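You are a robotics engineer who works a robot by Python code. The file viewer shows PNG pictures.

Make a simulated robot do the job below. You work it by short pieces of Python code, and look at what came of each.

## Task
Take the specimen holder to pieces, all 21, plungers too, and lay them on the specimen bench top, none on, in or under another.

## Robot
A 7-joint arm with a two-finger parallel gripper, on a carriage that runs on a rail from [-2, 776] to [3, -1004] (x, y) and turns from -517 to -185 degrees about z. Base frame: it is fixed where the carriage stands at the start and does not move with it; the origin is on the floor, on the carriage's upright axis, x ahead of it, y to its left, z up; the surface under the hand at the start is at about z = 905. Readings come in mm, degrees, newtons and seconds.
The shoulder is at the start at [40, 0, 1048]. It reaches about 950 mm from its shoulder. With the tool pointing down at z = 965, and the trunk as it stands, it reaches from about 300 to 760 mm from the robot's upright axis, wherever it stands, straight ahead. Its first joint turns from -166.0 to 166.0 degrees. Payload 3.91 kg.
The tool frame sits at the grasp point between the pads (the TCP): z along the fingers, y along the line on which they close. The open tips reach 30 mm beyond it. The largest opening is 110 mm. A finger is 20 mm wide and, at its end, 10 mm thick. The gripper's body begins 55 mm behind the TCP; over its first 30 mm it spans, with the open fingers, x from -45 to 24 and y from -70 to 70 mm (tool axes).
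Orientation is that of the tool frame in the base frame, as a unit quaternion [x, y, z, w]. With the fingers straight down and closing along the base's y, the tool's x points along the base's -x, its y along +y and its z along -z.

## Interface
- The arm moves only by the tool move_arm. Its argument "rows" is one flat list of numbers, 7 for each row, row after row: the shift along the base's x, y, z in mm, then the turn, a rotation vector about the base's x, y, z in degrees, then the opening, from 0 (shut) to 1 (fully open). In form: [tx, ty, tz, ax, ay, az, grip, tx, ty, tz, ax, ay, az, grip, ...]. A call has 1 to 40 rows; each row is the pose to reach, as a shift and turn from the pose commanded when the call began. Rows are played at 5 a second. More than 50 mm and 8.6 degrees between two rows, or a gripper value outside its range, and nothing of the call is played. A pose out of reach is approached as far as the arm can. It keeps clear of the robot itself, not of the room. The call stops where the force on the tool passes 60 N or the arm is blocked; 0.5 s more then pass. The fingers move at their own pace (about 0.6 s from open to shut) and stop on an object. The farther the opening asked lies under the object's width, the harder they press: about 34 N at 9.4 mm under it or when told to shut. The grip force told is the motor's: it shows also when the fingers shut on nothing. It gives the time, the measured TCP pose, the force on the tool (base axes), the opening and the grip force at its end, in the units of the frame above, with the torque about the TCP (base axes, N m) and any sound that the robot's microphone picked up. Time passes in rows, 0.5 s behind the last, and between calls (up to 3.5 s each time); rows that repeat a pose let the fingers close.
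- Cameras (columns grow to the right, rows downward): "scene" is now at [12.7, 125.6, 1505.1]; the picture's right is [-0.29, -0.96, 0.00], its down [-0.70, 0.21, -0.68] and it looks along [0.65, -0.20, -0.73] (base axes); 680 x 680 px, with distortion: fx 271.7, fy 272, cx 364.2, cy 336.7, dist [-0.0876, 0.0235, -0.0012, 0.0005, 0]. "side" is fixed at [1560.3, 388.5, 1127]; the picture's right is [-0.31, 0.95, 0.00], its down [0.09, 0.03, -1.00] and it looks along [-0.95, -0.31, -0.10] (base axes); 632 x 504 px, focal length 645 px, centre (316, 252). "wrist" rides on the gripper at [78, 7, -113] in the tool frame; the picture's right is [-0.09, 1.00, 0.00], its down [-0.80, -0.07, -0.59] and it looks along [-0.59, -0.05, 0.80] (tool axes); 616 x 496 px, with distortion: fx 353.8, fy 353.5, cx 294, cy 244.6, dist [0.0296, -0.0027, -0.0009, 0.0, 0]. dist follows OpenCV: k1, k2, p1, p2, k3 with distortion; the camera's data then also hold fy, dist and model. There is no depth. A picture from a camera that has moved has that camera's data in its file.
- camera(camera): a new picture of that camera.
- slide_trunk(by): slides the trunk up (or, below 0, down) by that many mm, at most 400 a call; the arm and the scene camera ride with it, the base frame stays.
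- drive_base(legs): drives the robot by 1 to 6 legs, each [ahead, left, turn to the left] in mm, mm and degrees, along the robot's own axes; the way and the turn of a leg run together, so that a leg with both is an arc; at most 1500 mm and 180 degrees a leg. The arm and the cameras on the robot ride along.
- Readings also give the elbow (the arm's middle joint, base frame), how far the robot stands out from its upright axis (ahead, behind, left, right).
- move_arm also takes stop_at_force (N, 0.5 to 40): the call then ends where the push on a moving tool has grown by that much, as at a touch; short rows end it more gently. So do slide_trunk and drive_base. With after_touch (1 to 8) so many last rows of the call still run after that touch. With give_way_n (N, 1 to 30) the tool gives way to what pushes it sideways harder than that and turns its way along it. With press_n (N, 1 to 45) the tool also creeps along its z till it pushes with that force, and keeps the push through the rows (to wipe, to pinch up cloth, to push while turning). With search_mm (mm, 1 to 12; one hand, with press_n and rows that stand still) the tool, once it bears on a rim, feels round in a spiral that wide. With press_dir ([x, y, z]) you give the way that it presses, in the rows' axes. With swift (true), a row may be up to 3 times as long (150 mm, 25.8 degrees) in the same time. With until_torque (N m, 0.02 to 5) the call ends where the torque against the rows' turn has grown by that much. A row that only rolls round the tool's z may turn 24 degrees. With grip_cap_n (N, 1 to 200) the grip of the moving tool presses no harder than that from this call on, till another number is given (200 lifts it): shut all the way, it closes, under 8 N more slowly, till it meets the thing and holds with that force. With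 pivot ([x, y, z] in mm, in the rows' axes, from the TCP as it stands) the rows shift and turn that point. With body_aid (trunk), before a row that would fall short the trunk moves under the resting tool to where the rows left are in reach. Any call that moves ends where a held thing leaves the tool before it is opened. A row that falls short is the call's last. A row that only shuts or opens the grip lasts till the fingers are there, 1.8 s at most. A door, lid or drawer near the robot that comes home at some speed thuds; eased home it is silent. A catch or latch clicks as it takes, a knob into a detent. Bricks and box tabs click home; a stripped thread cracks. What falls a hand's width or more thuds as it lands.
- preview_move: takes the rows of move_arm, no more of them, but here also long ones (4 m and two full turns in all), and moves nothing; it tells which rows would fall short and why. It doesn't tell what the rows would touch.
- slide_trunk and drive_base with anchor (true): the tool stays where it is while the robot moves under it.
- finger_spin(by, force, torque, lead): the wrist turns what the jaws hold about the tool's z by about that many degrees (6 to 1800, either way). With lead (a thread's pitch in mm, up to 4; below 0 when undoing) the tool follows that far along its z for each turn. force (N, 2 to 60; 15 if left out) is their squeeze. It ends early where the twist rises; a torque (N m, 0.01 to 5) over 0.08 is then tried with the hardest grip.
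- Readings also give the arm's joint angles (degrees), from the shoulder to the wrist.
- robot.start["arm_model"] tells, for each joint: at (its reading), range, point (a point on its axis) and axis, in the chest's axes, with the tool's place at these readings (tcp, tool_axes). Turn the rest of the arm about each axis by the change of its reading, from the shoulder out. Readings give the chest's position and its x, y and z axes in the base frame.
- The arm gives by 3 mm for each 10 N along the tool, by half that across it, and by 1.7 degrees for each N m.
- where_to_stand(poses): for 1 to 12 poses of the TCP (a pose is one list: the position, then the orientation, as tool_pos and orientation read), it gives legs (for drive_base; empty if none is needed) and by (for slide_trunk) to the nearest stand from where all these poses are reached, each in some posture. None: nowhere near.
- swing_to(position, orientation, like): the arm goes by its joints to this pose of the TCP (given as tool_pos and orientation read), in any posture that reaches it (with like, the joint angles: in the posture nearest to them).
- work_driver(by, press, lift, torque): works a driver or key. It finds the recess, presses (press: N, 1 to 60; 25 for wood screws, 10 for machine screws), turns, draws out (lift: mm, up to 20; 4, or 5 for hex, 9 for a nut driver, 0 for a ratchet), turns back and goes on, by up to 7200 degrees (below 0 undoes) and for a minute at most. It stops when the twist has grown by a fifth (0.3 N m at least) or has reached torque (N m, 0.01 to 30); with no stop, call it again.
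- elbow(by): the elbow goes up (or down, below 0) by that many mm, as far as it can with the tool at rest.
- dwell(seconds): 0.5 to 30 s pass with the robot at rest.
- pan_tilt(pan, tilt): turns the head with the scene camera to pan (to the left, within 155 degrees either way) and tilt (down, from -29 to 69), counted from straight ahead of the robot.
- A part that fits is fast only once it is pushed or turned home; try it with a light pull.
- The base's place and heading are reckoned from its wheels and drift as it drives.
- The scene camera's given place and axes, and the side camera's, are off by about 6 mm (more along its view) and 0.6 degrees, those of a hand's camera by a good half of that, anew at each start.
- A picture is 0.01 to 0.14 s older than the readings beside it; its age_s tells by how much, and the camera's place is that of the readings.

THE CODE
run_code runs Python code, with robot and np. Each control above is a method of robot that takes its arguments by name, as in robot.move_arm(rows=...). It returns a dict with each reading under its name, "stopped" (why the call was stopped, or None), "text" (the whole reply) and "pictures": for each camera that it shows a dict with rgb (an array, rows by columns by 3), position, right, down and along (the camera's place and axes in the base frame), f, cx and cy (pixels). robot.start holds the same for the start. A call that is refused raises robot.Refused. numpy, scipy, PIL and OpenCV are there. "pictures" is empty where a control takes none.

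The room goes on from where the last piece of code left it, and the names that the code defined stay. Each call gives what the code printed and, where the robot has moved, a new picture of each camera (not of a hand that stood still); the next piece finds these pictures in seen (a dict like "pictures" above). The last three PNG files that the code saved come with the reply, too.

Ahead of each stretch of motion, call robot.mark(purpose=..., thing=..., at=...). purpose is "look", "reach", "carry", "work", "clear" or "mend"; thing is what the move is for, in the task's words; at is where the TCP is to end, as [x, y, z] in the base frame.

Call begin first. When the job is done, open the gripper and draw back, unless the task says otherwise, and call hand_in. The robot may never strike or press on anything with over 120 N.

Request:
begin()

```text
The code runs in /workdir/runs/start0.
clock: 0.0
tool_pos: [407.7, -8.3, 1285.1]
orientation: [0.0, 1.0, 0.0, 0.0]
force: [-0.3, 0.2, -0.3]
wrist_torque: [0.02, -0.01, -0.02]
width: 109.9
gripper_force: 0.1
joint angles: [-8.4, -4.2, -8.8, 90.4, -0.6, 93.7, -0.5]
elbow: [49.4, -5.1, 1429.4]
trunk travel left (down, up): [-493.0, 97.0]
robot x, y, heading: [-1.2, 4.5, 0.2]
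stands out: [452.0, 209.0, 986.0, 1215.0]
chest position: [0.7, 0.6, 1048.8]
chest axes: [[1.0, 0.0, 0.0], [0.0, 1.0, 0.0], [0.0, 0.0, 1.0]]
head pan, tilt: [-17.0, 46.9]
at 0 s; pictures: scene, wrist, side
```

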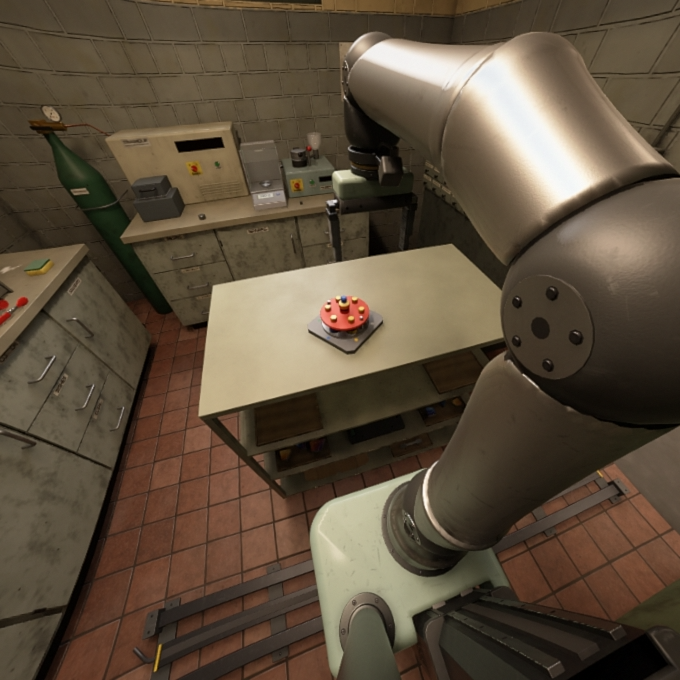

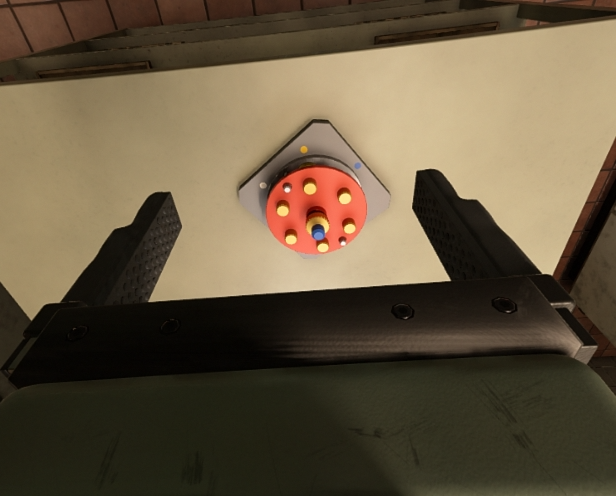

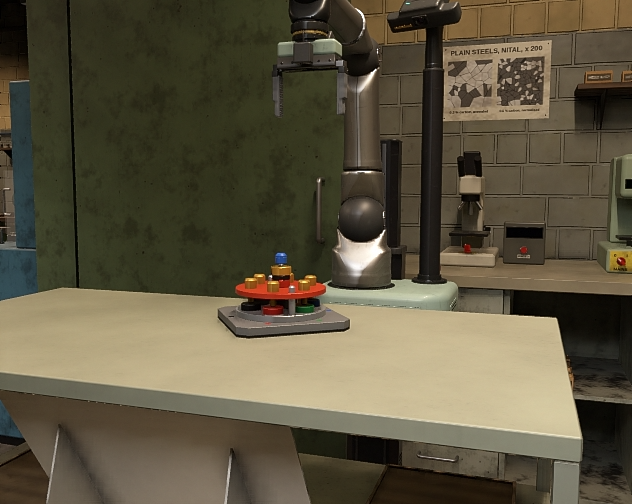

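```python
from PIL import Image
import cv2
S=robot.start
print(S.keys())
print(S['arm_model'])
for k,p in S['pictures'].items():
    print(k,{a:(b if a!='rgb' else b.shape) for a,b in p.items()})
def crop(p,box,sc,name):
    im=Image.fromarray(np.asarray(p['rgb']).astype(np.uint8)).crop(box)
    im=im.resize((int(im.width*sc),int(im.height*sc)),Image.LANCZOS); im.save(name)
P=S['pictures']
crop(P['scene'],(295,275,395,365),9,'a.png')
crop(P['wrist'],(225,105,405,275),5.5,'b.png')
crop(P['side'],(205,235,365,345),6.5,'c.png')
```

```text
dict_keys(['stopped', 'text', 'clock', 'tool_pos', 'orientation', 'force', 'wrist_torque', 'width', 'gripper_force', 'joint angles', 'elbow', 'trunk travel left (down, up)', 'robot x, y, heading', 'stands out', 'chest position', 'chest axes', 'head pan, tilt', 'pictures', 'arm_model'])
{'at': [-8.36, -4.2, -8.85, 90.4, -0.65, 93.75, -0.51], 'range': [[-164.0, 164.0], [-84.0, 118.0], [-147.0, 147.0], [2.0, 147.0], [-164.0, 164.0], [-115.0, 115.0], [-172.0, 172.0]], 'point': [[40.0, 0.0, -160.0], [40.0, 0.0, 0.0], [31.7, -1.2, 113.7], [50.2, -4.4, 381.7], [162.7, -5.8, 427.0], [406.9, -8.0, 443.0], [406.9, -8.0, 373.0]], 'axis': [[0.0, 0.0, -1.0], [-0.1455, 0.9894, 0.0], [-0.0724, -0.0106, 0.9973], [0.0081, 0.9999, 0.0113], [0.9978, -0.0088, 0.0654], [0.0088, 1.0, -0.0001], [0.0, -0.0001, -1.0]], 'slides': [False, False, False, False, False, False, False], 'tcp': [406.9, -8.0, 238.0], 'tool_axes': [[-1.0, 0.0, 0.0], [0.0, 1.0, -0.0001], [0.0, -0.0001, -1.0]]}
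scene {'position': array([  12.7,  125.6, 1505.1]), 'right': array([-0.2916, -0.9565,  0.    ]), 'down': array([-0.6983,  0.2129, -0.6835]), 'along': array([ 0.6538, -0.1993, -0.73  ]), 'f': 271.7, 'cx': 364.2, 'cy': 336.7, 'fy': 272.0, 'dist': array([-0.0876,  0.0235, -0.0012,  0.0005,  0.    ]), 'model': 'radial', 'age_s': 0.052, 'rgb': (680, 680, 3)}
wrist {'position': array([ 328.5,   -1.6, 1399.3]), 'right': array([ 0.0882,  0.9961, -0.0011]), 'down': array([ 0.8004, -0.0703,  0.5953]), 'along': array([ 0.5929, -0.0534, -0.8035]), 'f': 353.8, 'cx': 294.0, 'cy': 244.6, 'fy': 353.5, 'dist': array([ 0.0296, -0.0027, -0.0009,  0.    ,  0.    ]), 'model': 'radial', 'age_s': 0.047, 'rgb': (496, 616, 3)}
side {'position': array([1560.3,  388.5, 1127. ]), 'right': array([-0.3131,  0.9497,  0.    ]), 'down': array([ 0.092 ,  0.0303, -0.9953]), 'along': array([-0.9453, -0.3116, -0.0969]), 'f': 644.7, 'cx': 316.0, 'cy': 252.0, 'age_s': 0.062, 'rgb': (504, 632, 3)}
at 0 s; pictures: a.png, b.png, c.png
```

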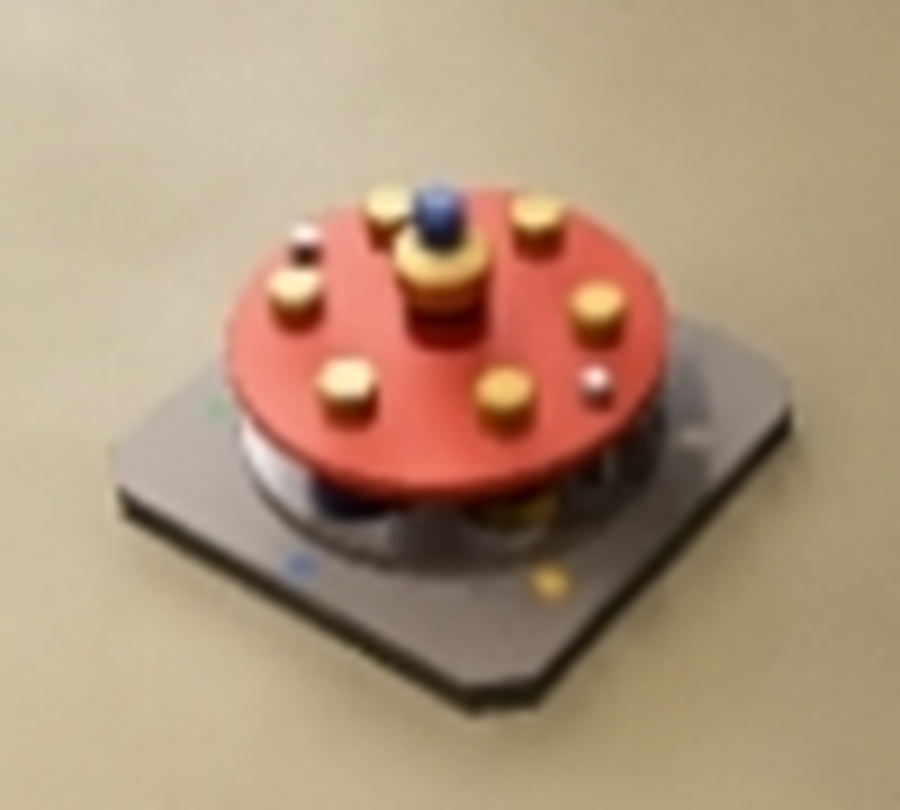

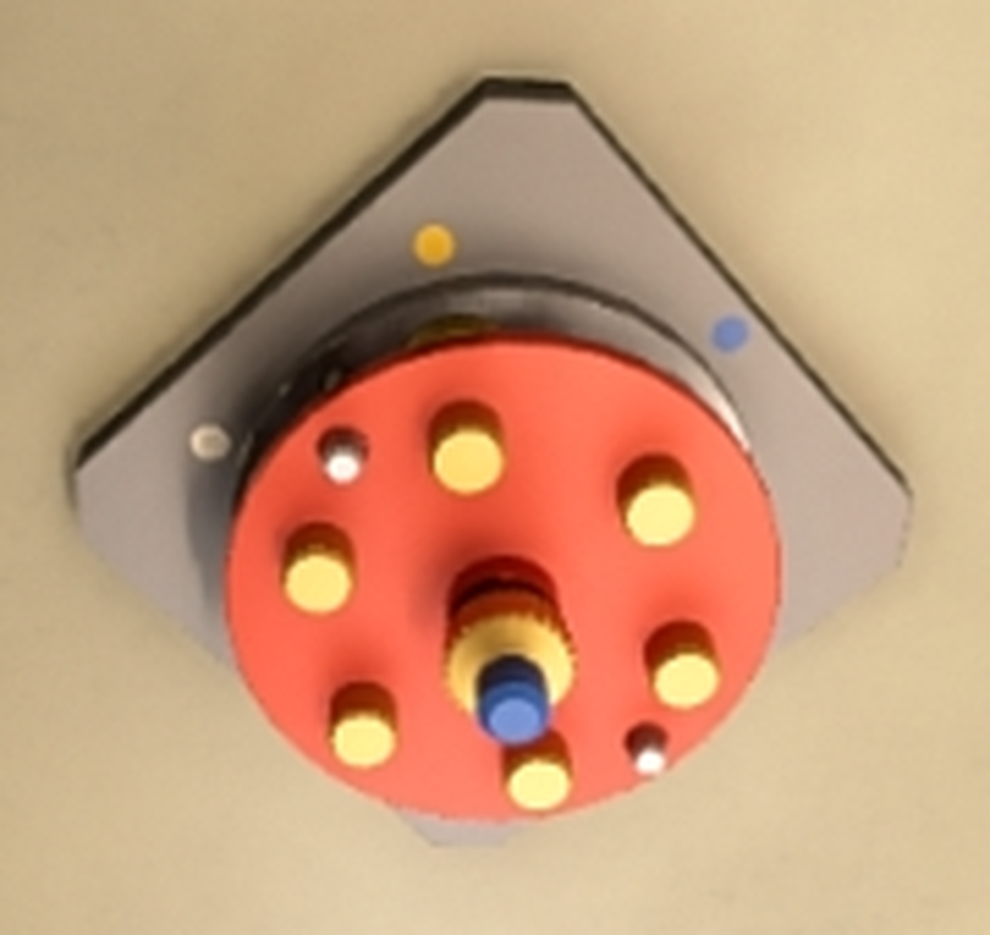

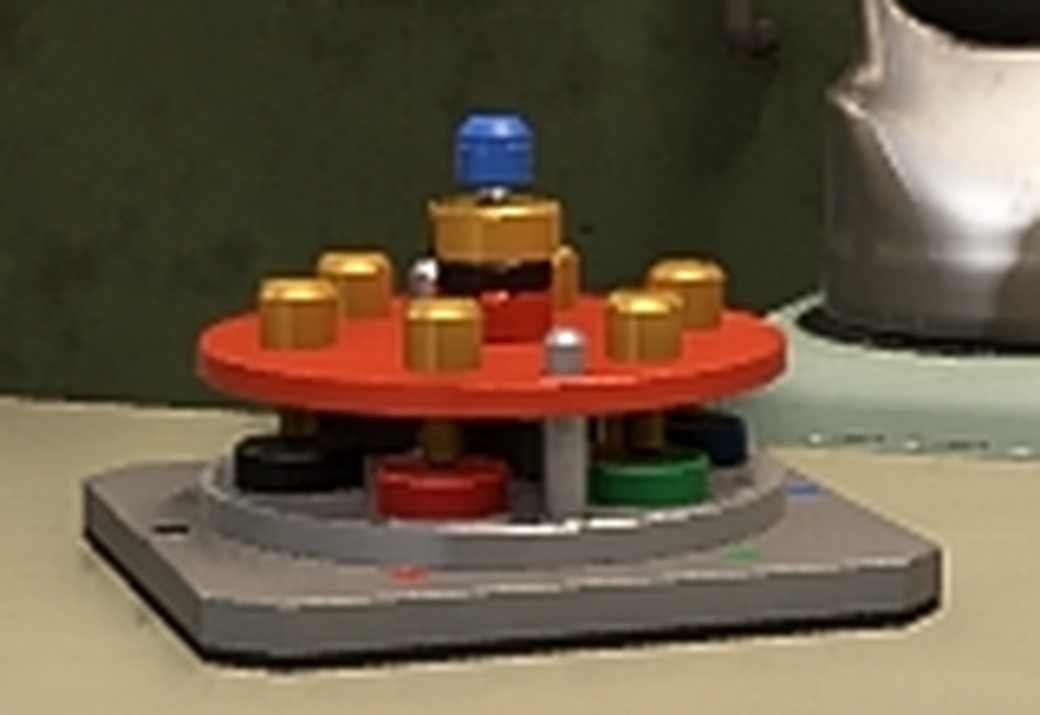

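```python
from scipy.spatial.transform import Rotation as Rot
from scipy.optimize import least_squares
np.set_printoptions(precision=2,suppress=True,linewidth=150)
def KD(p):
    K=np.array([[p['f'],0,p['cx']],[0,p.get('fy',p['f']),p['cy']],[0,0,1.]])
    return K,np.array(p.get('dist',np.zeros(5)),float)
def RC(p): return np.array([p['right'],p['down'],p['along']],float)
def ray(p,uv):
    K,D=KD(p)
    x=cv2.undistortPointsIter(np.array([[uv]],float),K,D,None,None,(3,100,1e-9))[0,0] if hasattr(cv2,'undistortPointsIter') else cv2.undistortPoints(np.array([[uv]],float),K,D)[0,0]
    d=RC(p).T@np.array([x[0],x[1],1]); return np.array(p['position'],float),d/np.linalg.norm(d)
def onz(p,uv,z):
    o,d=ray(p,uv); return o+d*(z-o[2])/d[2]
def proj(p,X):
    K,D=KD(p); X=np.atleast_2d(np.array(X,float))
    Y=(X-np.array(p['position']))@RC(p).T
    return cv2.projectPoints(Y,np.zeros(3),np.zeros(3),K,D)[0][:,0,:]
def tri(obs):
    A=np.zeros((3,3));b=np.zeros(3)
    for p,uv in obs:
        o,d=ray(p,uv);M=np.eye(3)-np.outer(d,d);A+=M;b+=M@o
    X=np.linalg.solve(A,b)
    return X,[np.round(proj(p,X)[0]-uv,1) for p,uv in obs]
sc=lambda u,v:(295+u/9-.5,275+v/9-.5)
wr=lambda u,v:(225+u/5.5-.5,105+v/5.5-.5)
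sd=lambda u,v:(205+u/6.5-.5,235+v/6.5-.5)
F={'cap':[(437,200),(516,718),(495,117)],
'pl_yel':[(505,388),(467,463),None],
'pl_blue':[(347,378),(660,516),(686,265)],
'pl_green':[(295,285),(685,679),(645,296)],
'pl_red':[(390,205),(538,786),(443,304)],
'pl_black':[(538,213),(363,740),(298,285)],
'pl_white':[(597,302),(318,585),(354,258)],
'pinA':[(596,380),(343,464),(425,262)],
'pinB':[(304,238),(650,760),(565,331)],
'dot_blue':[(300,567),(730,333),(802,489)],
'dot_yel':[(550,582),(434,244),None],
'dot_white':[(692,434),(209,441),None],
'dot_green':[(214,408),None,(741,553)]}
for k,v in F.items():
    obs=[(P[c],f(*uv)) for c,f,uv in zip(['scene','wrist','side'],[sc,wr,sd],v) if uv]
    print(k,*tri(obs))
print('table')
for uv in [(212,285),(452,244),(199,416),(503,338)]: print(onz(P['scene'],uv,905))
for uv in [(63,289),(557,318),(581,438),(0,371)]: print(onz(P['side'],uv,905))
for uv in [(0,85),(300,52),(615,21)]: print(onz(P['wrist'],uv,905))
print(tri([(P['scene'],(212,285)),(P['side'],(581,438))]))
print(tri([(P['scene'],(199,416)),(P['side'],(557,318))]))
```

```text
cap [ 594.99    8.16 1027.56] [array([0.4, 2. ]), array([1.8, 2.8]), array([-1.2, -1.3])]
pl_yel [ 536.23    1.39 1005.67] [array([1. , 0.3]), array([2.1, 0.9])]
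pl_blue [566.16  46.87 988.59] [array([0.2, 2.1]), array([2.2, 2.7]), array([-2.1, -1.4])]
pl_green [615.1   53.21 987.47] [array([0.2, 2.1]), array([2.1, 2.7]), array([-2.1, -1.4])]
pl_red [645.78  14.1  987.87] [array([0.4, 2. ]), array([1.8, 2.6]), array([-1.5, -1.4])]
pl_black [626.57 -31.52 988.18] [array([0.3, 2. ]), array([1.4, 2.7]), array([-1.2, -1.5])]
pl_white [578.05 -37.71 988.54] [array([0.4, 2. ]), array([1.7, 2.6]), array([-1.3, -1.5])]
pinA [548.5  -29.1  983.71] [array([0.5, 1.9]), array([1.4, 3. ]), array([-0.6, -1.2])]
pinB [644.05  44.31 982.39] [array([0.4, 2. ]), array([1.8, 2.7]), array([-1.5, -1.3])]
dot_blue [548.07  71.63 929.22] [array([0.1, 2.1]), array([2.1, 2.7]), array([-2.3, -1.3])]
dot_yel [506.4   -2.83 949.98] [array([1. , 0.2]), array([2. , 0.8])]
dot_white [549.61 -62.74 956.85] [array([0.9, 0.1]), array([1.9, 0.6])]
dot_green [636.66  85.67 929.26] [array([-0.6,  0.4]), array([-1.5, -0.5])]
table
[977.13 438.83 905.  ]
[ 986.32 -589.58  905.  ]
[413.37 426.83 905.  ]
[ 420.04 -444.98  905.  ]
[ 382.49 -595.3   905.  ]
[384.45 440.45 905.  ]
[954.82 439.09 905.  ]
[ 947.3  -221.85  905.  ]
[ 406.99 -387.32  905.  ]
[399.94  -1.04 905.  ]
[404.82 364.51 905.  ]
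(array([969.47, 437.11, 910.04]), [array([-0.2, -0. ]), array([-0.9,  0.3])])
(array([413.32, 433.1 , 907.53]), [array([-3.1,  0.1]), array([-3.9,  1.5])])
at 0 s; pictures: none, as the robot has not moved
```

```python
from scipy.spatial.transform import Slerp
from scipy.ndimage import gaussian_filter1d
R0=Rot.from_quat([0,1,0,0])
def RY(yaw=0,tilt=0):
    # tool down, yawed about base z; tilt about the closing axis
    return Rot.from_euler('z',yaw,degrees=True)*Rot.from_euler('y',tilt,degrees=True)*R0
class St: pass
st=St(); st.p=np.array(S['tool_pos'],float); st.R=Rot.from_quat(S['orientation']); st.w=110.; st.last=S
LOG=[('start',S,S['pictures'])]
def brief(r):
    q=Rot.from_quat(r['orientation'])*R0.inv()
    print('t',r['clock'],'pos',r['tool_pos'],'ypr',q.as_euler('ZYX',degrees=True).round(2),'F',r['force'],'T',r['wrist_torque'],'w',r['width'],'gf',r['gripper_force'],'stop',r['stopped'])
    for l in r['text'].split('\n'):
        if not any(l.startswith(k) for k in ['clock','tool_pos','orientation','force:','wrist_torque','width','gripper_force','elbow','trunk travel','robot x','stands out','chest','head pan']): print('   ',l)
def sync(r):
    st.p=np.array(r['tool_pos'],float); st.R=Rot.from_quat(r['orientation']); st.last=r
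def mkrows(seq):
    rows=[]
    for p,R,w in seq:
        rows+=list(np.array(p)-st.p)+list((R*st.R.inv()).as_rotvec(degrees=True))+[float(np.clip(w/110,0,1))]
    return [float(x) for x in rows]
def play(seq,tag='',quiet=False,**kw):
    r=robot.move_arm(rows=mkrows(seq),**kw)
    st.p=np.array(seq[-1][0],float); st.R=seq[-1][1]; st.w=seq[-1][2]; st.last=r
    if r['stopped']: sync(r)
    LOG.append((tag,r,r['pictures']))
    if not quiet: brief(r)
    return r
def plan(wps,v=40.,om=7.,acc=14.,blend=10.):
    # wps: (pos,R,width[,vmax of the leg]) ; returns rows along a rounded, eased path
    pts=[(st.p,st.R,st.w,v)]
    for w in wps:
        pts.append((np.array(w[0],float),w[1] if w[1] is not None else pts[-1][1],w[2] if w[2] is not None else pts[-1][2],w[3] if len(w)>3 else v))
    L=[max(np.linalg.norm(b[0]-a[0]),(b[1]*a[1].inv()).magnitude()*57.3*v/om,0.5) for a,b in zip(pts,pts[1:])]
    s=np.r_[0,np.cumsum(L)]; N=int(s[-1]/0.25)+2; u=np.linspace(0,s[-1],N); ds=u[1]
    Q=np.array([np.r_[p,(R*st.R.inv()).as_rotvec(),w] for p,R,w,_ in pts])
    D=np.array([np.interp(u,s,Q[:,i]) for i in range(7)]).T
    if len(pts)>2 and blend>0:
        sg=blend/ds; n=min(N-1,int(4*sg))
        E=np.vstack([2*D[0]-D[n:0:-1],D,2*D[-1]-D[-2:-n-2:-1]])
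        D=gaussian_filter1d(E,sg,axis=0,mode='nearest',truncate=min(4,n/sg))[n:n+N]
    vm=np.array([p[3] for p in pts[1:]])[np.clip(np.searchsorted(s,u,side='right')-1,0,len(L)-1)].astype(float)
    vm[0]=vm[-1]=0
    for i in range(1,N): vm[i]=min(vm[i],np.sqrt(vm[i-1]**2+2*acc*ds))
    for i in range(N-2,-1,-1): vm[i]=min(vm[i],np.sqrt(vm[i+1]**2+2*acc*0.7*ds))
    t=np.r_[0,np.cumsum(2*ds/(vm[1:]+vm[:-1]))]
    n=max(1,int(np.ceil(t[-1]))); tt=np.linspace(0,t[-1],n+1)[1:]
    O=np.array([np.interp(tt,t,D[:,i]) for i in range(7)]).T
    O[-1]=Q[-1]
    return [(o[:3],Rot.from_rotvec(o[3:6])*st.R,o[6]) for o in O]
def go(wps,tag='',extra=[],pk={},**kw):
    seq=plan(wps,**pk); seq+= [(seq[-1][0],seq[-1][1],w) for w in extra]
    return play(seq,tag,**kw)
robot.mark(purpose='reach',thing='blue cap of the specimen holder',at=[595,8,1045])
r=go([((545,4,1112),R0,60)],'in1')
print(r['pictures'].keys())
```

```text
t 2.5 pos [544.4, 4.5, 1113.1] ypr [0.   0.   0.23] F [-0.3, -0.1, 0.0] T [0.0, 0.02, 0.01] w 60.9 gf 0.1 stop None
    joint angles: [-7.0, 17.8, -8.4, 91.2, 2.9, 71.2, -1.9]
    joints allow a turn about the tool's z of: [220.0, -180.0]
dict_keys([])
at 2 s; pictures: scene, wrist, side
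```

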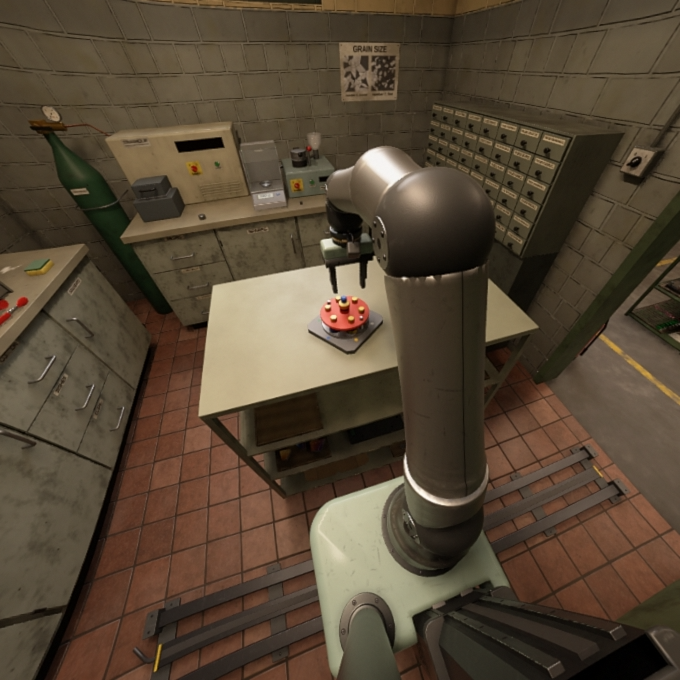

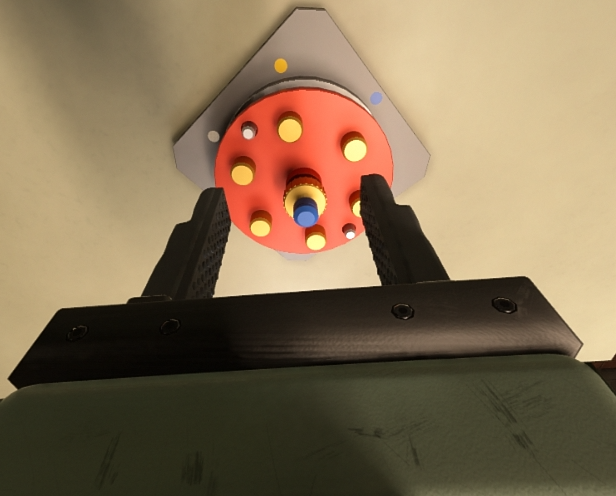

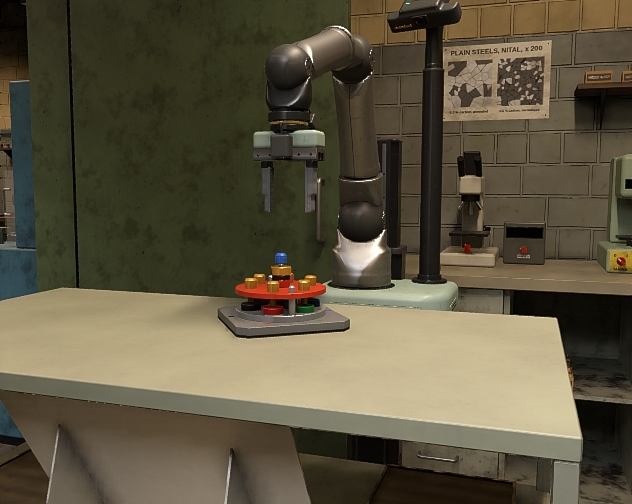

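```python
V={'0':(S,S['pictures']),'1':(st.last,dict(seen))}
P1=dict(seen)
print({a:b for a,b in P1['wrist'].items() if a!='rgb'}, P1['scene']['position'])
print(st.last['text'])
def grid(p,box,sc,name,step=10,pts=None,gamma=1.0):
    from PIL import ImageDraw
    a=np.asarray(p['rgb']).astype(float); a=255*(a/255)**gamma
    im=Image.fromarray(a.astype(np.uint8)).crop(box)
    im=im.resize((int(im.width*sc),int(im.height*sc)),Image.BICUBIC); d=ImageDraw.Draw(im)
    if step:
      for u in range(-(-box[0]//step)*step,box[2],step):
        x=(u+.5-box[0])*sc; d.line([x,0,x,8],fill=(0,255,255)); d.text((x+2,8),str(u),fill=(0,255,255))
      for v in range(-(-box[1]//step)*step,box[3],step):
        y=(v+.5-box[1])*sc; d.line([0,y,8,y],fill=(0,255,255)); d.text((10,y-5),str(v),fill=(0,255,255))
    if pts is not None:
        for u,v in pts:
            x=(u+.5-box[0])*sc;y=(v+.5-box[1])*sc; d.ellipse([x-1,y-1,x+1,y+1],fill=(0,255,0))
    im.save(name)
def avgpic(cam,n=6):
    ps=[robot.camera(camera=cam)['pictures'][cam] for i in range(n)]
    p=dict(ps[-1]); p['rgb']=np.mean([q['rgb'] for q in ps],axis=0); return p
grid(P1['wrist'],(185,45,425,275),4.5,'a.png',20,gamma=0.8)
grid(P1['side'],(210,150,360,345),6,'b.png',10,gamma=0.7)
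grid(P['wrist'],(130,110,460,310),3.5,'c.png',20,gamma=0.6)
```

```text
{'position': array([ 463.5,   10.7, 1226.3]), 'right': array([0.09, 1.  , 0.  ]), 'down': array([ 0.8 , -0.07,  0.59]), 'along': array([ 0.59, -0.05, -0.8 ]), 'f': 353.8, 'cx': 294.0, 'cy': 244.6, 'fy': 353.5, 'dist': array([ 0.03, -0.  , -0.  ,  0.  ,  0.  ]), 'model': 'radial', 'age_s': 0.035} [  12.5  125.5 1505.2]
clock: 2.5
tool_pos: [544.4, 4.5, 1113.1]
orientation: [0.0, 1.0, 0.002, 0.0]
force: [-0.3, -0.1, 0.0]
wrist_torque: [0.0, 0.02, 0.01]
width: 60.9
gripper_force: 0.1
joint angles: [-7.0, 17.8, -8.4, 91.2, 2.9, 71.2, -1.9]
elbow: [191.5, 13.0, 1393.7]
joints allow a turn about the tool's z of: [220.0, -180.0]
trunk travel left (down, up): [-493.0, 97.0]
robot x, y, heading: [-1.1, 4.5, 0.2]
stands out: [589.0, 209.0, 986.0, 1215.0]
chest position: [0.6, 0.6, 1048.9]
chest axes: [[1.0, 0.0, 0.0001], [0.0, 1.0, 0.0], [-0.0001, 0.0, 1.0]]
head pan, tilt: [-17.0, 46.9]
at 2 s; pictures: a.png, b.png, c.png
```

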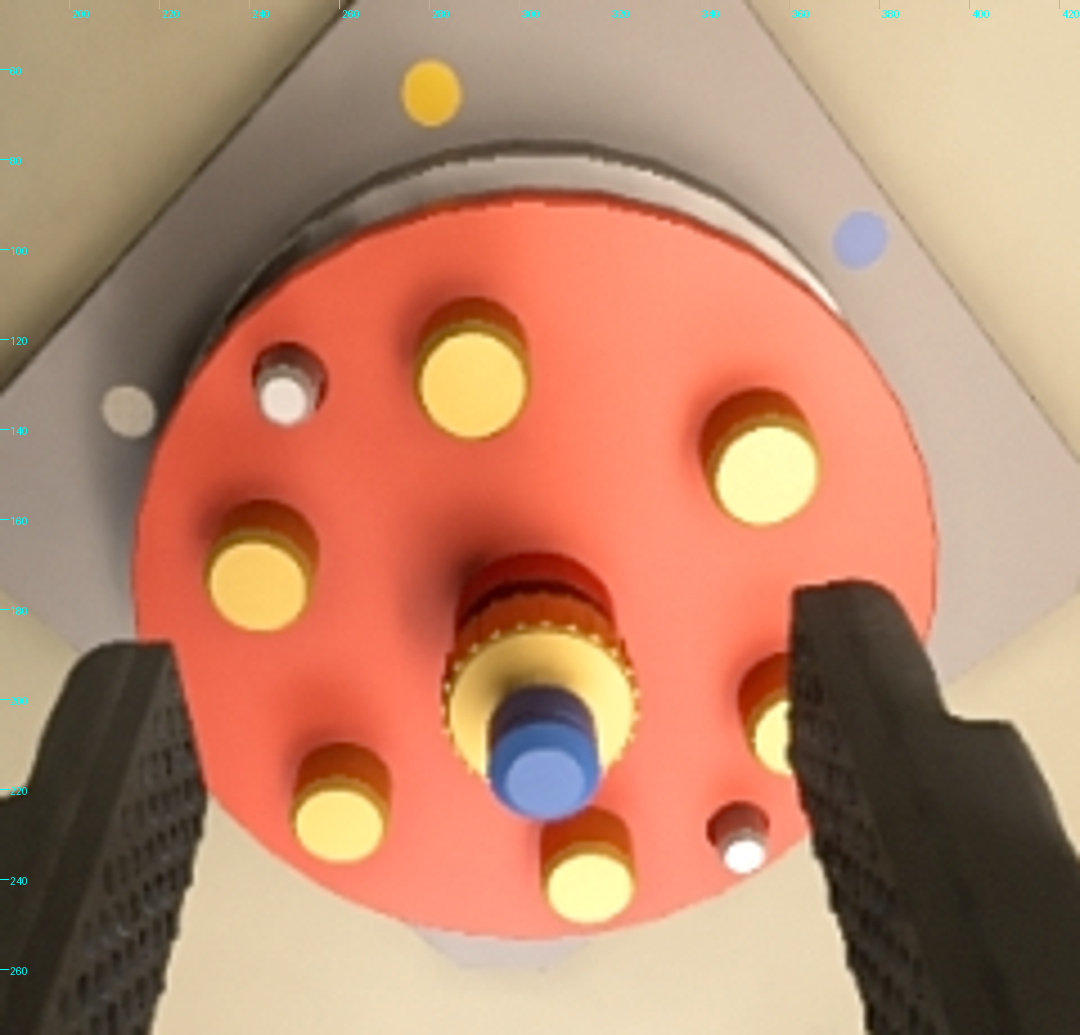

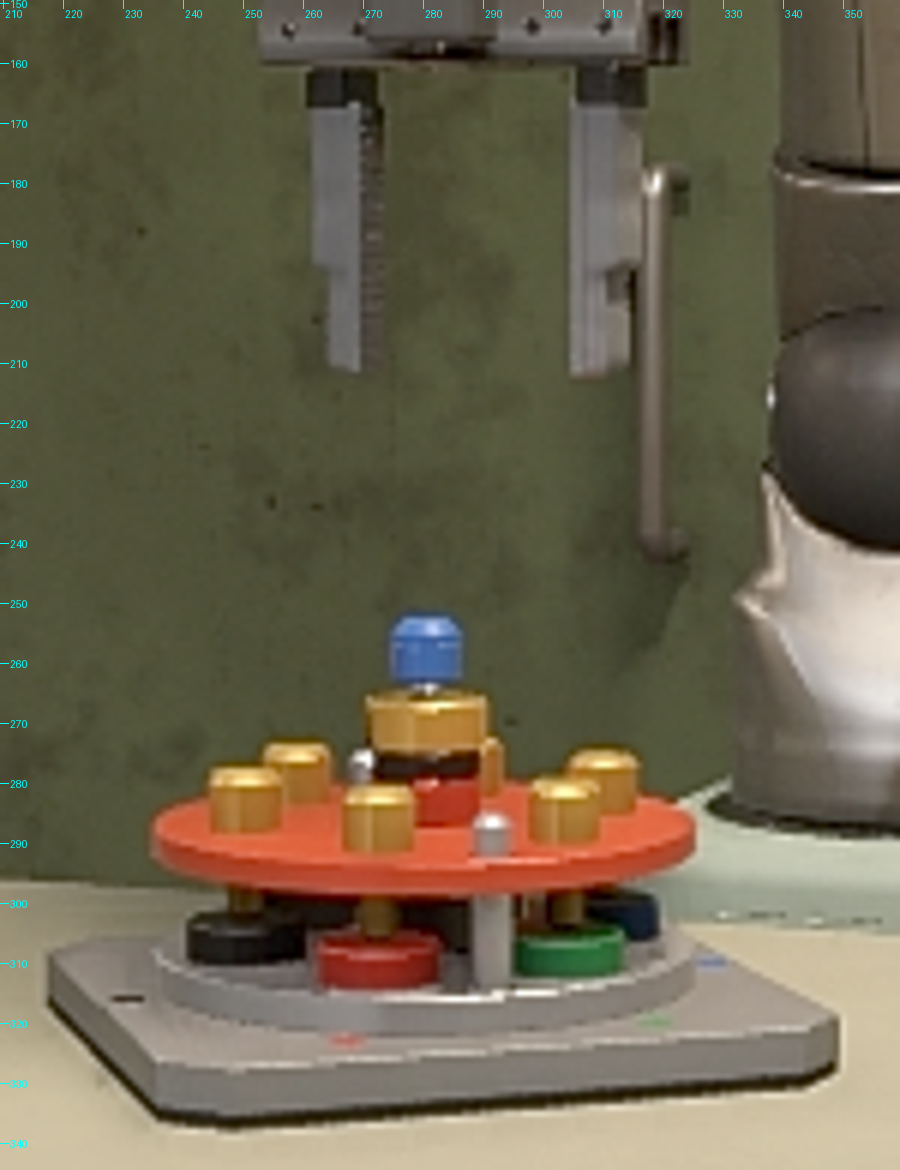

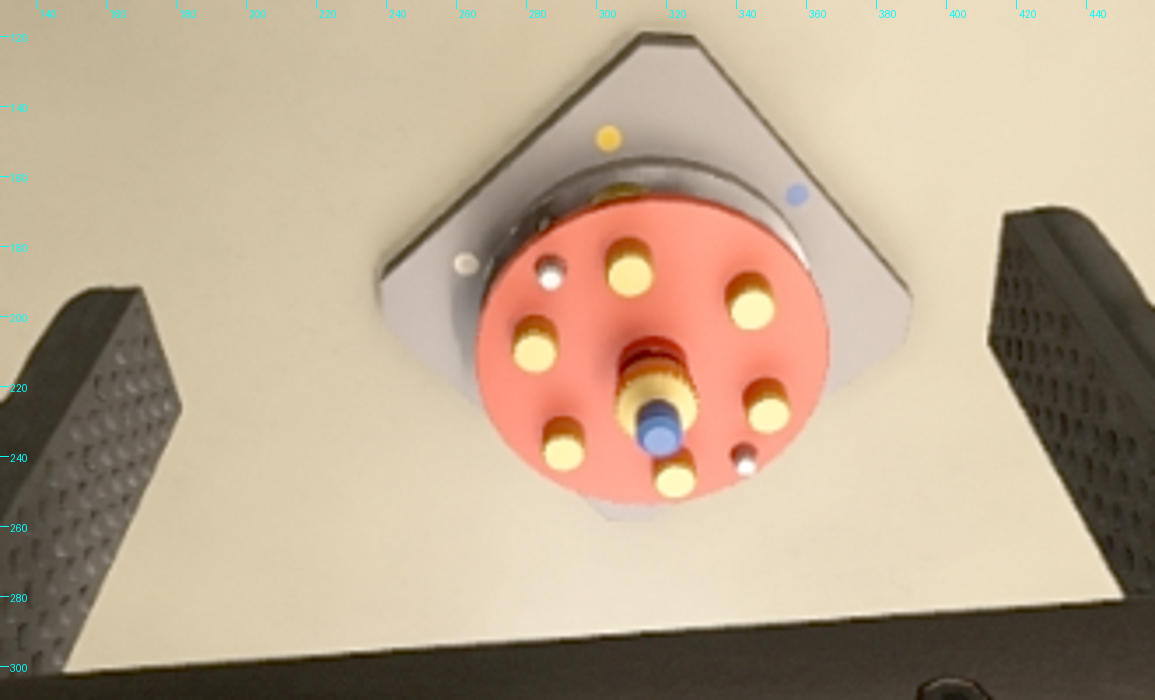

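```python
def corr(p,d):
    q=dict(p); M=RC(p); q['position']=np.array(p['position'])+M.T@d[:3]
    M2=Rot.from_rotvec(np.radians(d[3:6])).as_matrix().T@M
    q['right'],q['down'],q['along']=M2; return q
def G(box,s): return lambda u,v:(box[0]+u/s-.5,box[1]+v/s-.5)
OBS=[] # view, cam, name, uv, sigma
for k,v in F.items():
    for c,f,uv in zip(['scene','wrist','side'],[sc,wr,sd],v):
        if uv: OBS.append(('0',c,k,f(*uv),0.4))
g=G((185,45),4.5)
for k,uv in {'cap':(545,780),'pl_yel':(471,385),'pl_blue':(765,475),'pl_red':(589,895),'pl_black':(339,825),'pl_white':(258,587),'pinA':(284,400),'pinB':(743,855),'dot_blue':(860,239),'dot_yel':(431,93),'dot_white':(129,411)}.items(): OBS.append(('1','wrist',k,g(*uv),0.4))
for k,uv in {'f+-':(170.1,191.5),'f--':(181.5,226.1),'f++':(416.4,170.4),'f-+':(411.5,207.5)}.items(): OBS.append(('0','wrist',k,uv,0.7))
for k,uv in {'f+-':(222.5,187.4),'f--':(230.7,221.6),'f++':(360.7,175.6),'f-+':(359.8,212.3)}.items(): OBS.append(('1','wrist',k,uv,0.7))
OBS+= [('1','side','f--',(269.5,211.7),0.4),('1','side','f-+',(304.5,212.3),0.4)]
COL=['red','green','blue','yel','white','black']
PAR=dict(cx=595,cy=8,zcap=1028,zpl=988,rpl=50,a0=7,zdot=929,rdot=85,zpin=983,rpA=60,rpB=60,fw=10)
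FREE={}
def point(name,q,view):
    if name[0]=='f' and name[1] in '+-':
        r=V[view][0]; l=np.array([q['fw']*(1 if name[1]=='+' else -1),r['width']/2*(1 if name[2]=='+' else -1),30])
        return np.array(r['tool_pos'])+Rot.from_quat(r['orientation']).apply(l)
    pol=lambda r,a,z:np.array([q['cx']+r*np.cos(np.radians(a+q['a0'])),q['cy']+r*np.sin(np.radians(a+q['a0'])),z])
    if name=='cap': return pol(0,0,q['zcap'])
    if name.startswith('pl_'): return pol(q['rpl'],60*COL.index(name[3:]),q['zpl'])
    if name.startswith('dot_'): return pol(q['rdot'],60*COL.index(name[4:]),q['zdot'])
    if name=='pinA': return pol(q['rpA'],210,q['zpin'])
    if name=='pinB': return pol(q['rpB'],30,q['zpin'])
    return np.array([q[name+'.x'],q[name+'.y'],q[name+'.z']])
CAL={}
def BA(show=True):
    keys=list(PAR); views=sorted({o[0] for o in OBS if o[1]=='wrist'})
    def un(x): return dict(zip(['wrist','scene','side'],x[:18].reshape(3,6))),dict(zip(keys,x[18:18+len(keys)])),dict(zip(views,x[18+len(keys):].reshape(-1,6)))
    def res(x):
        c,q,e=un(x); o=[]
        for view,cam,name,uv,s in OBS:
            o+=list((proj(corr(V[view][1][cam],c[cam]+(e[view] if cam=='wrist' else 0)),point(name,q,view))[0]-uv)/s)
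        o+=list(c['wrist']/[2,2,2.5,.25,.25,.25])+list(c['scene']/[4,4,6,.4,.4,.4])+list(c['side']/[4,4,6,.4,.4,.4])
        for v in views: o+=list(e[v]/[.2,.2,.2,.04,.04,.04])
        return np.array(o)
    s=least_squares(res,np.r_[np.zeros(18),[PAR[k] for k in keys],np.zeros(6*len(views))])
    c,q,e=un(s.x); sd_=np.sqrt(np.diag(np.linalg.pinv(s.jac.T@s.jac)))
    CAL.update(c); PAR.update(q)
    print(c); print({k:(round(float(q[k]),2),round(float(sd_[18+i]),2)) for i,k in enumerate(keys)}); print('rms',np.sqrt(np.mean(s.fun**2)))
    if show:
        for i,o in enumerate(OBS):
            if np.abs(s.fun[2*i:2*i+2]).max()>1.5: print(o[:3],s.fun[2*i:2*i+2]*o[4])
BA()
for v in V:
    r,p=V[v]; R=Rot.from_quat(r['orientation']); print(R.inv().apply(p['wrist']['position']-np.array(r['tool_pos'])), R.inv().apply(RC(p['wrist'])).round(4).tolist())
```

```text
{'wrist': array([-0.28,  0.03,  0.06,  0.09,  0.42,  0.18]), 'scene': array([-0.8 ,  4.82, -0.95, -0.62,  0.06,  0.14]), 'side': array([-0.35,  1.07,  7.41, -0.26, -0.03, -0.21])}
{'cx': (595.38, 0.45), 'cy': (9.43, 0.28), 'zcap': (1018.29, 0.65), 'zpl': (980.07, 0.66), 'rpl': (49.53, 0.17), 'a0': (7.71, 0.14), 'zdot': (921.63, 0.86), 'rdot': (81.06, 0.27), 'zpin': (974.83, 0.72), 'rpA': (60.41, 0.31), 'rpB': (59.97, 0.43), 'fw': (9.34, 0.13)}
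rms 0.8046812393933442
('0', 'side', 'cap') [-0.21  0.7 ]
('0', 'side', 'pinA') [0.63 0.35]
('0', 'scene', 'dot_green') [0.64 0.01]
('1', 'wrist', 'pl_red') [ 0.12 -1.18]
('0', 'wrist', 'f+-') [-0.48 -1.22]
('0', 'wrist', 'f--') [-0.36 -1.25]
('1', 'wrist', 'f+-') [1.22 0.42]
('1', 'wrist', 'f--') [1.01 1.1 ]
[  79.2    6.7 -114.2] [[-0.0882, 0.9961, 0.0011], [-0.8004, -0.0703, -0.5953], [-0.5929, -0.0534, 0.8035]]
[  80.9     6.65 -113.17] [[-0.0882, 0.9961, 0.0005], [-0.8011, -0.0706, -0.5943], [-0.5919, -0.0526, 0.8043]]
at 2 s; pictures: none, as the robot has not moved
```

```python
for i in range(3):
    r=robot.camera(camera='wrist'); print(r['text'][:400]); p=r['pictures']['wrist']; print(p['position'],RC(p).round(4).tolist())
print(r.keys())
```

```text
taken
[ 463.5   10.7 1226.3] [[0.0882, 0.9961, 0.0035], [0.8011, -0.073, 0.594], [0.5919, -0.0494, -0.8045]]
taken
[ 463.5   10.7 1226.3] [[0.0882, 0.9961, 0.0035], [0.8011, -0.073, 0.594], [0.5919, -0.0494, -0.8045]]
taken
[ 463.5   10.7 1226.3] [[0.0882, 0.9961, 0.0035], [0.8011, -0.073, 0.594], [0.5919, -0.0494, -0.8045]]
dict_keys(['stopped', 'text', 'taken', 'pictures'])
at 2 s; pictures: none, as the robot has not moved
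```

```python
robot.mark(purpose='reach',thing='blue cap of the specimen holder',at=[595.5,9.3,1033])
r=go([((595.5,9.3,1056),R0,38)],'in2')
def snap(name):
    V[name]=(st.last,{c:robot.camera(camera=c)['pictures'][c] for c in ['wrist','scene','side']}); r,p=V[name]
    R=Rot.from_quat(r['orientation']); print('cam in tool',R.inv().apply(p['wrist']['position']-np.array(r['tool_pos'])),'vs cmd',st.R.inv().apply(p['wrist']['position']-st.p))
    return p
p=snap('2')
grid(p['wrist'],(175,0,425,250),4.5,'a.png',20,gamma=0.7)
grid(p['side'],(220,200,340,330),8,'b.png',10,gamma=0.7)
```

```text
t 4.1 pos [594.5, 9.0, 1057.7] ypr [0.   0.   0.11] F [0.2, -0.2, 0.5] T [0.01, -0.01, -0.01] w 38.9 gf 0.2 stop None
    joint angles: [-6.4, 27.6, -7.8, 85.5, 4.0, 67.2, -2.0]
    joints allow a turn about the tool's z of: [210.0, -210.0]
cam in tool [  79.6     8.02 -111.68] vs cmd [  80.6    7.5 -113.4]
at 4 s; pictures: scene, wrist, side, a.png, b.png
```

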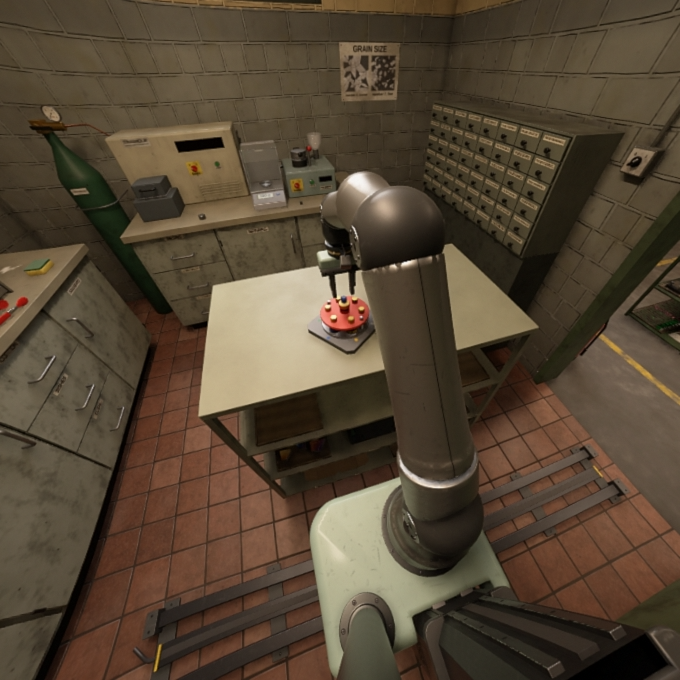

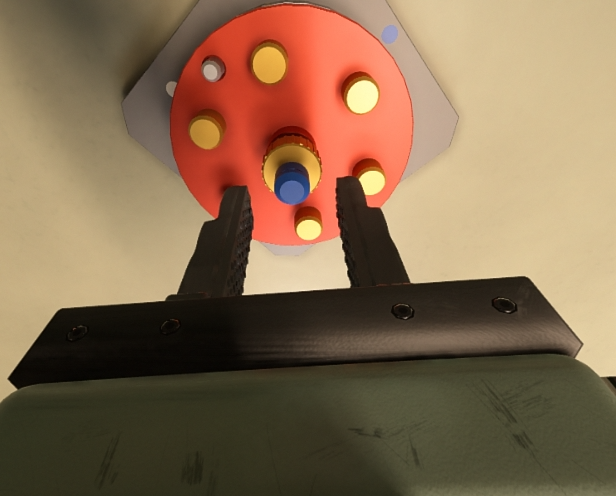

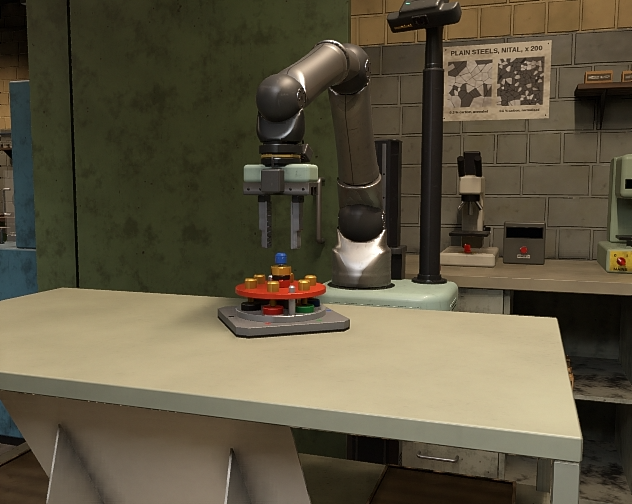

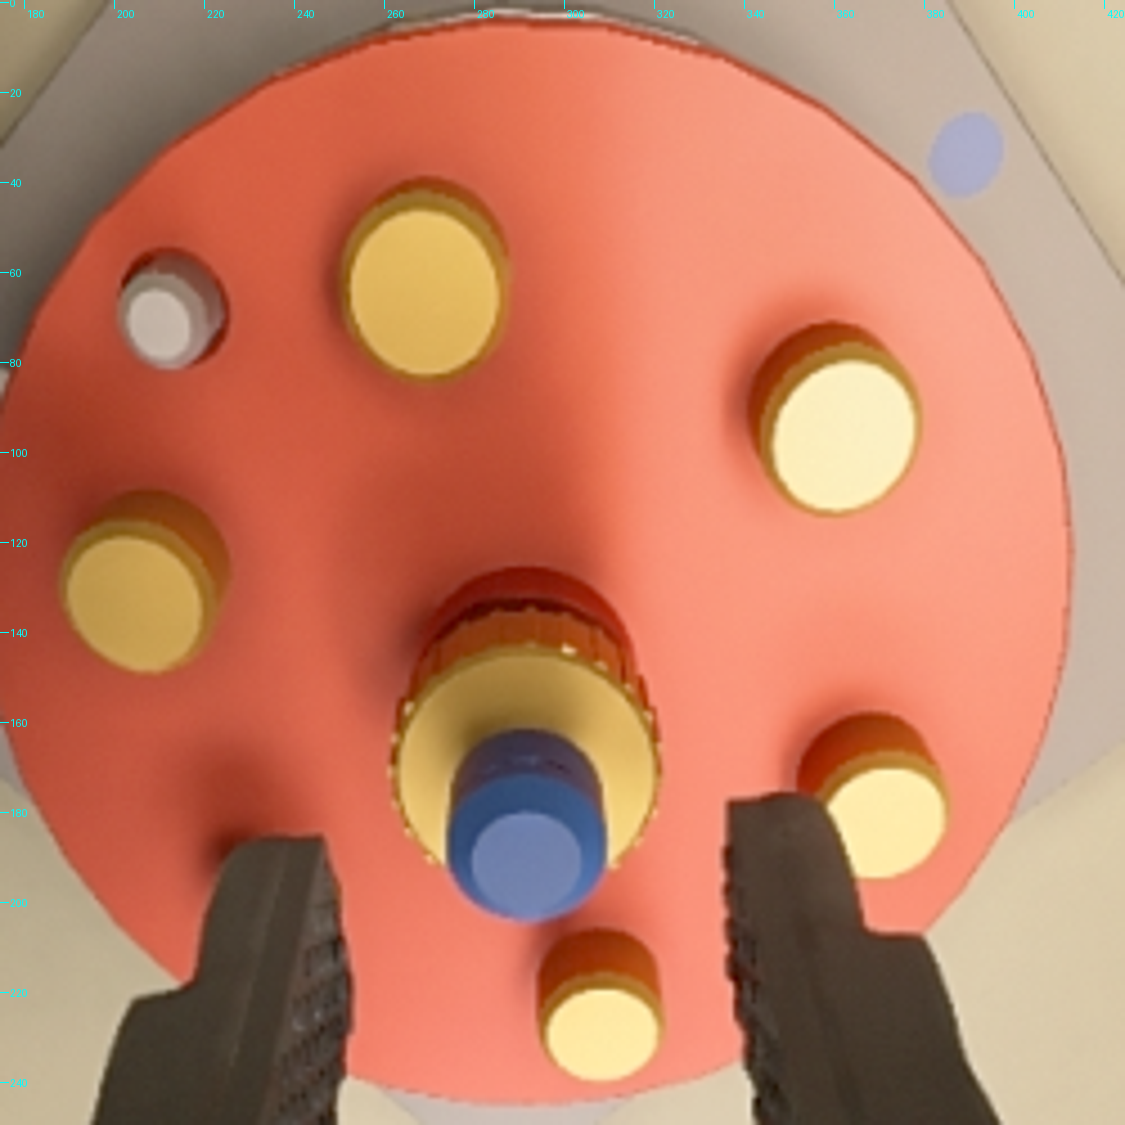

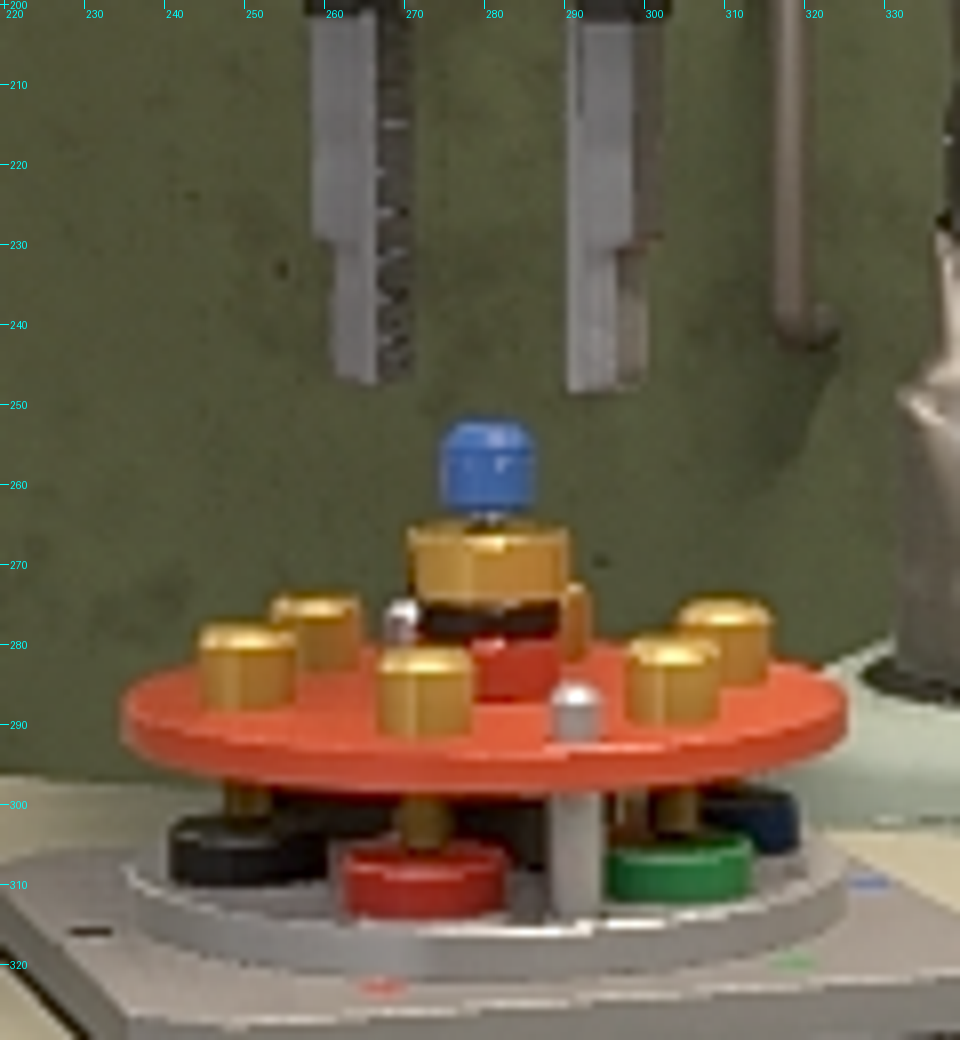

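```python
g=G((175,0),4.5)
for k,uv in {'cap':(526,860),'pl_yel':(425,292),'pl_blue':(844,435),'pl_red':(601,1034),'pl_green':(884,823),'pl_white':(135,603),'pinA':(160,322),'dot_blue':(966,154)}.items(): OBS.append(('2','wrist',k,g(*uv),0.4))
OBS+=[('2','wrist','f+-',g(321,836),.7),('2','wrist','f++',g(728,801),.7)]
g=G((220,200),8)
OBS+=[('2','side','f--',g(378,385),.4),('2','side','f-+',g(568,392),.4)]
CT={}
def fitCT():
    a=[];b=[]
    for v,(r,p) in V.items():
        R=Rot.from_quat(r['orientation']); a.append(R.inv().apply(p['wrist']['position']-np.array(r['tool_pos']))); b.append((R.inv()*Rot.from_matrix(RC(p['wrist']).T)).as_quat())
    CT['p']=np.mean(a,0); CT['R']=Rot.from_quat(b).mean(); print('CT',CT['p'],np.std(a,0))
def toolpose(pw):
    R=Rot.from_matrix(RC(pw).T)*CT['R'].inv(); return pw['position']-R.apply(CT['p']),R
fitCT()
_point=point
def point(name,q,view):
    if name[0]=='f' and name[1] in '+-':
        r,p=V[view]; l=np.array([q['fw']*(1 if name[1]=='+' else -1),r['width']/2*(1 if name[2]=='+' else -1),30])
        t,R=toolpose(p['wrist']); return t+R.apply(l)
    return _point(name,q,view)
BA()
print(toolpose(p['wrist'])[0])
def C(p,c): return corr(p[c],CAL[c])
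s=C(p,'side')
for z in range(905,1025,5): print(z,proj(s,[PAR['cx'],PAR['cy'],z])[0])
```

```text
CT [  79.9     7.13 -113.02] [0.73 0.64 1.03]
{'wrist': array([-0.89,  1.58, -0.3 ,  0.51,  0.47,  0.17]), 'scene': array([-0.57,  5.18, -2.39, -0.71,  0.08,  0.12]), 'side': array([-0.22,  2.44,  3.64, -0.23, -0.02, -0.26])}
{'cx': (594.44, 0.29), 'cy': (9.32, 0.18), 'zcap': (1017.6, 0.46), 'zpl': (978.91, 0.46), 'rpl': (49.43, 0.14), 'a0': (7.74, 0.12), 'zdot': (920.14, 0.64), 'rdot': (81.42, 0.22), 'zpin': (973.66, 0.52), 'rpA': (60.24, 0.22), 'rpB': (60.05, 0.4), 'fw': (9.32, 0.12)}
rms 0.7598136165351053
('0', 'side', 'pl_blue') [-0.6   0.35]
('0', 'side', 'pinA') [0.67 0.45]
('1', 'wrist', 'pl_red') [ 0.09 -1.29]
('1', 'side', 'f-+') [-0.5  -0.76]
('2', 'wrist', 'f+-') [ 2.24 -0.32]
('2', 'wrist', 'f++') [-1.24  0.35]
('2', 'side', 'f--') [0.62 0.23]
[ 594.72    9.94 1056.31]
905 [280.55 321.88]
910 [280.54 318.86]
915 [280.54 315.83]
920 [280.54 312.8 ]
925 [280.53 309.77]
930 [280.53 306.74]
935 [280.53 303.7 ]
940 [280.52 300.66]
945 [280.52 297.61]
950 [280.52 294.57]
955 [280.51 291.52]
960 [280.51 288.46]
965 [280.51 285.41]
970 [280.5  282.35]
975 [280.5  279.29]
980 [280.5  276.22]
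985 [280.49 273.15]
990 [280.49 270.08]
995 [280.49 267.01]
1000 [280.48 263.93]
1005 [280.48 260.85]
1010 [280.48 257.77]
1015 [280.47 254.69]
1020 [280.47 251.6 ]
at 4 s; pictures: none, as the robot has not moved
```

```python
AX=np.array([595.2,8.8])
r=go([((*AX,1032),R0,30)],'cap_grip',extra=[0,0,0])
print(toolpose(robot.camera(camera='wrist')['pictures']['wrist'])[0])
robot.mark(purpose='work',thing='blue cap: light pull off the spindle',at=[*AX,1040])
r=play([((*AX,1032+d),R0,0) for d in (1,2,3,4.5,6,8)],'cap_pull',stop_at_force=10)
p=snap('3')
grid(p['wrist'],(195,100,395,280),5,'a.png',20,gamma=0.7)
grid(p['side'],(220,200,340,330),8,'b.png',10,gamma=0.7)
```

```text
t 6.0 pos [595.6, 8.8, 1032.6] ypr [0.   0.   0.11] F [-0.2, -1.8, 1.6] T [0.02, -0.02, -0.01] w 16.7 gf 34.5 stop None
    mean force: [0.23, -1.35, 0.18]
    joint angles: [-6.3, 28.9, -7.6, 87.6, 4.2, 63.8, -2.2]
    joints allow a turn about the tool's z of: [210.0, -210.0]
[ 594.93    7.85 1033.25]
t 7.7 pos [596.0, 9.5, 1042.1] ypr [0.   0.   0.11] F [0.7, 0.8, 0.3] T [0.01, -0.02, -0.02] w 16.7 gf 33.8 stop None
    joint angles: [-6.3, 28.4, -7.6, 86.9, 4.1, 65.1, -2.1]
    joints allow a turn about the tool's z of: [210.0, -210.0]
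    heard: pop
cam in tool [  79.7     6.23 -113.39] vs cmd [  78.9    6.7 -115.5]
at 8 s; pictures: scene, wrist, side, a.png, b.png
```

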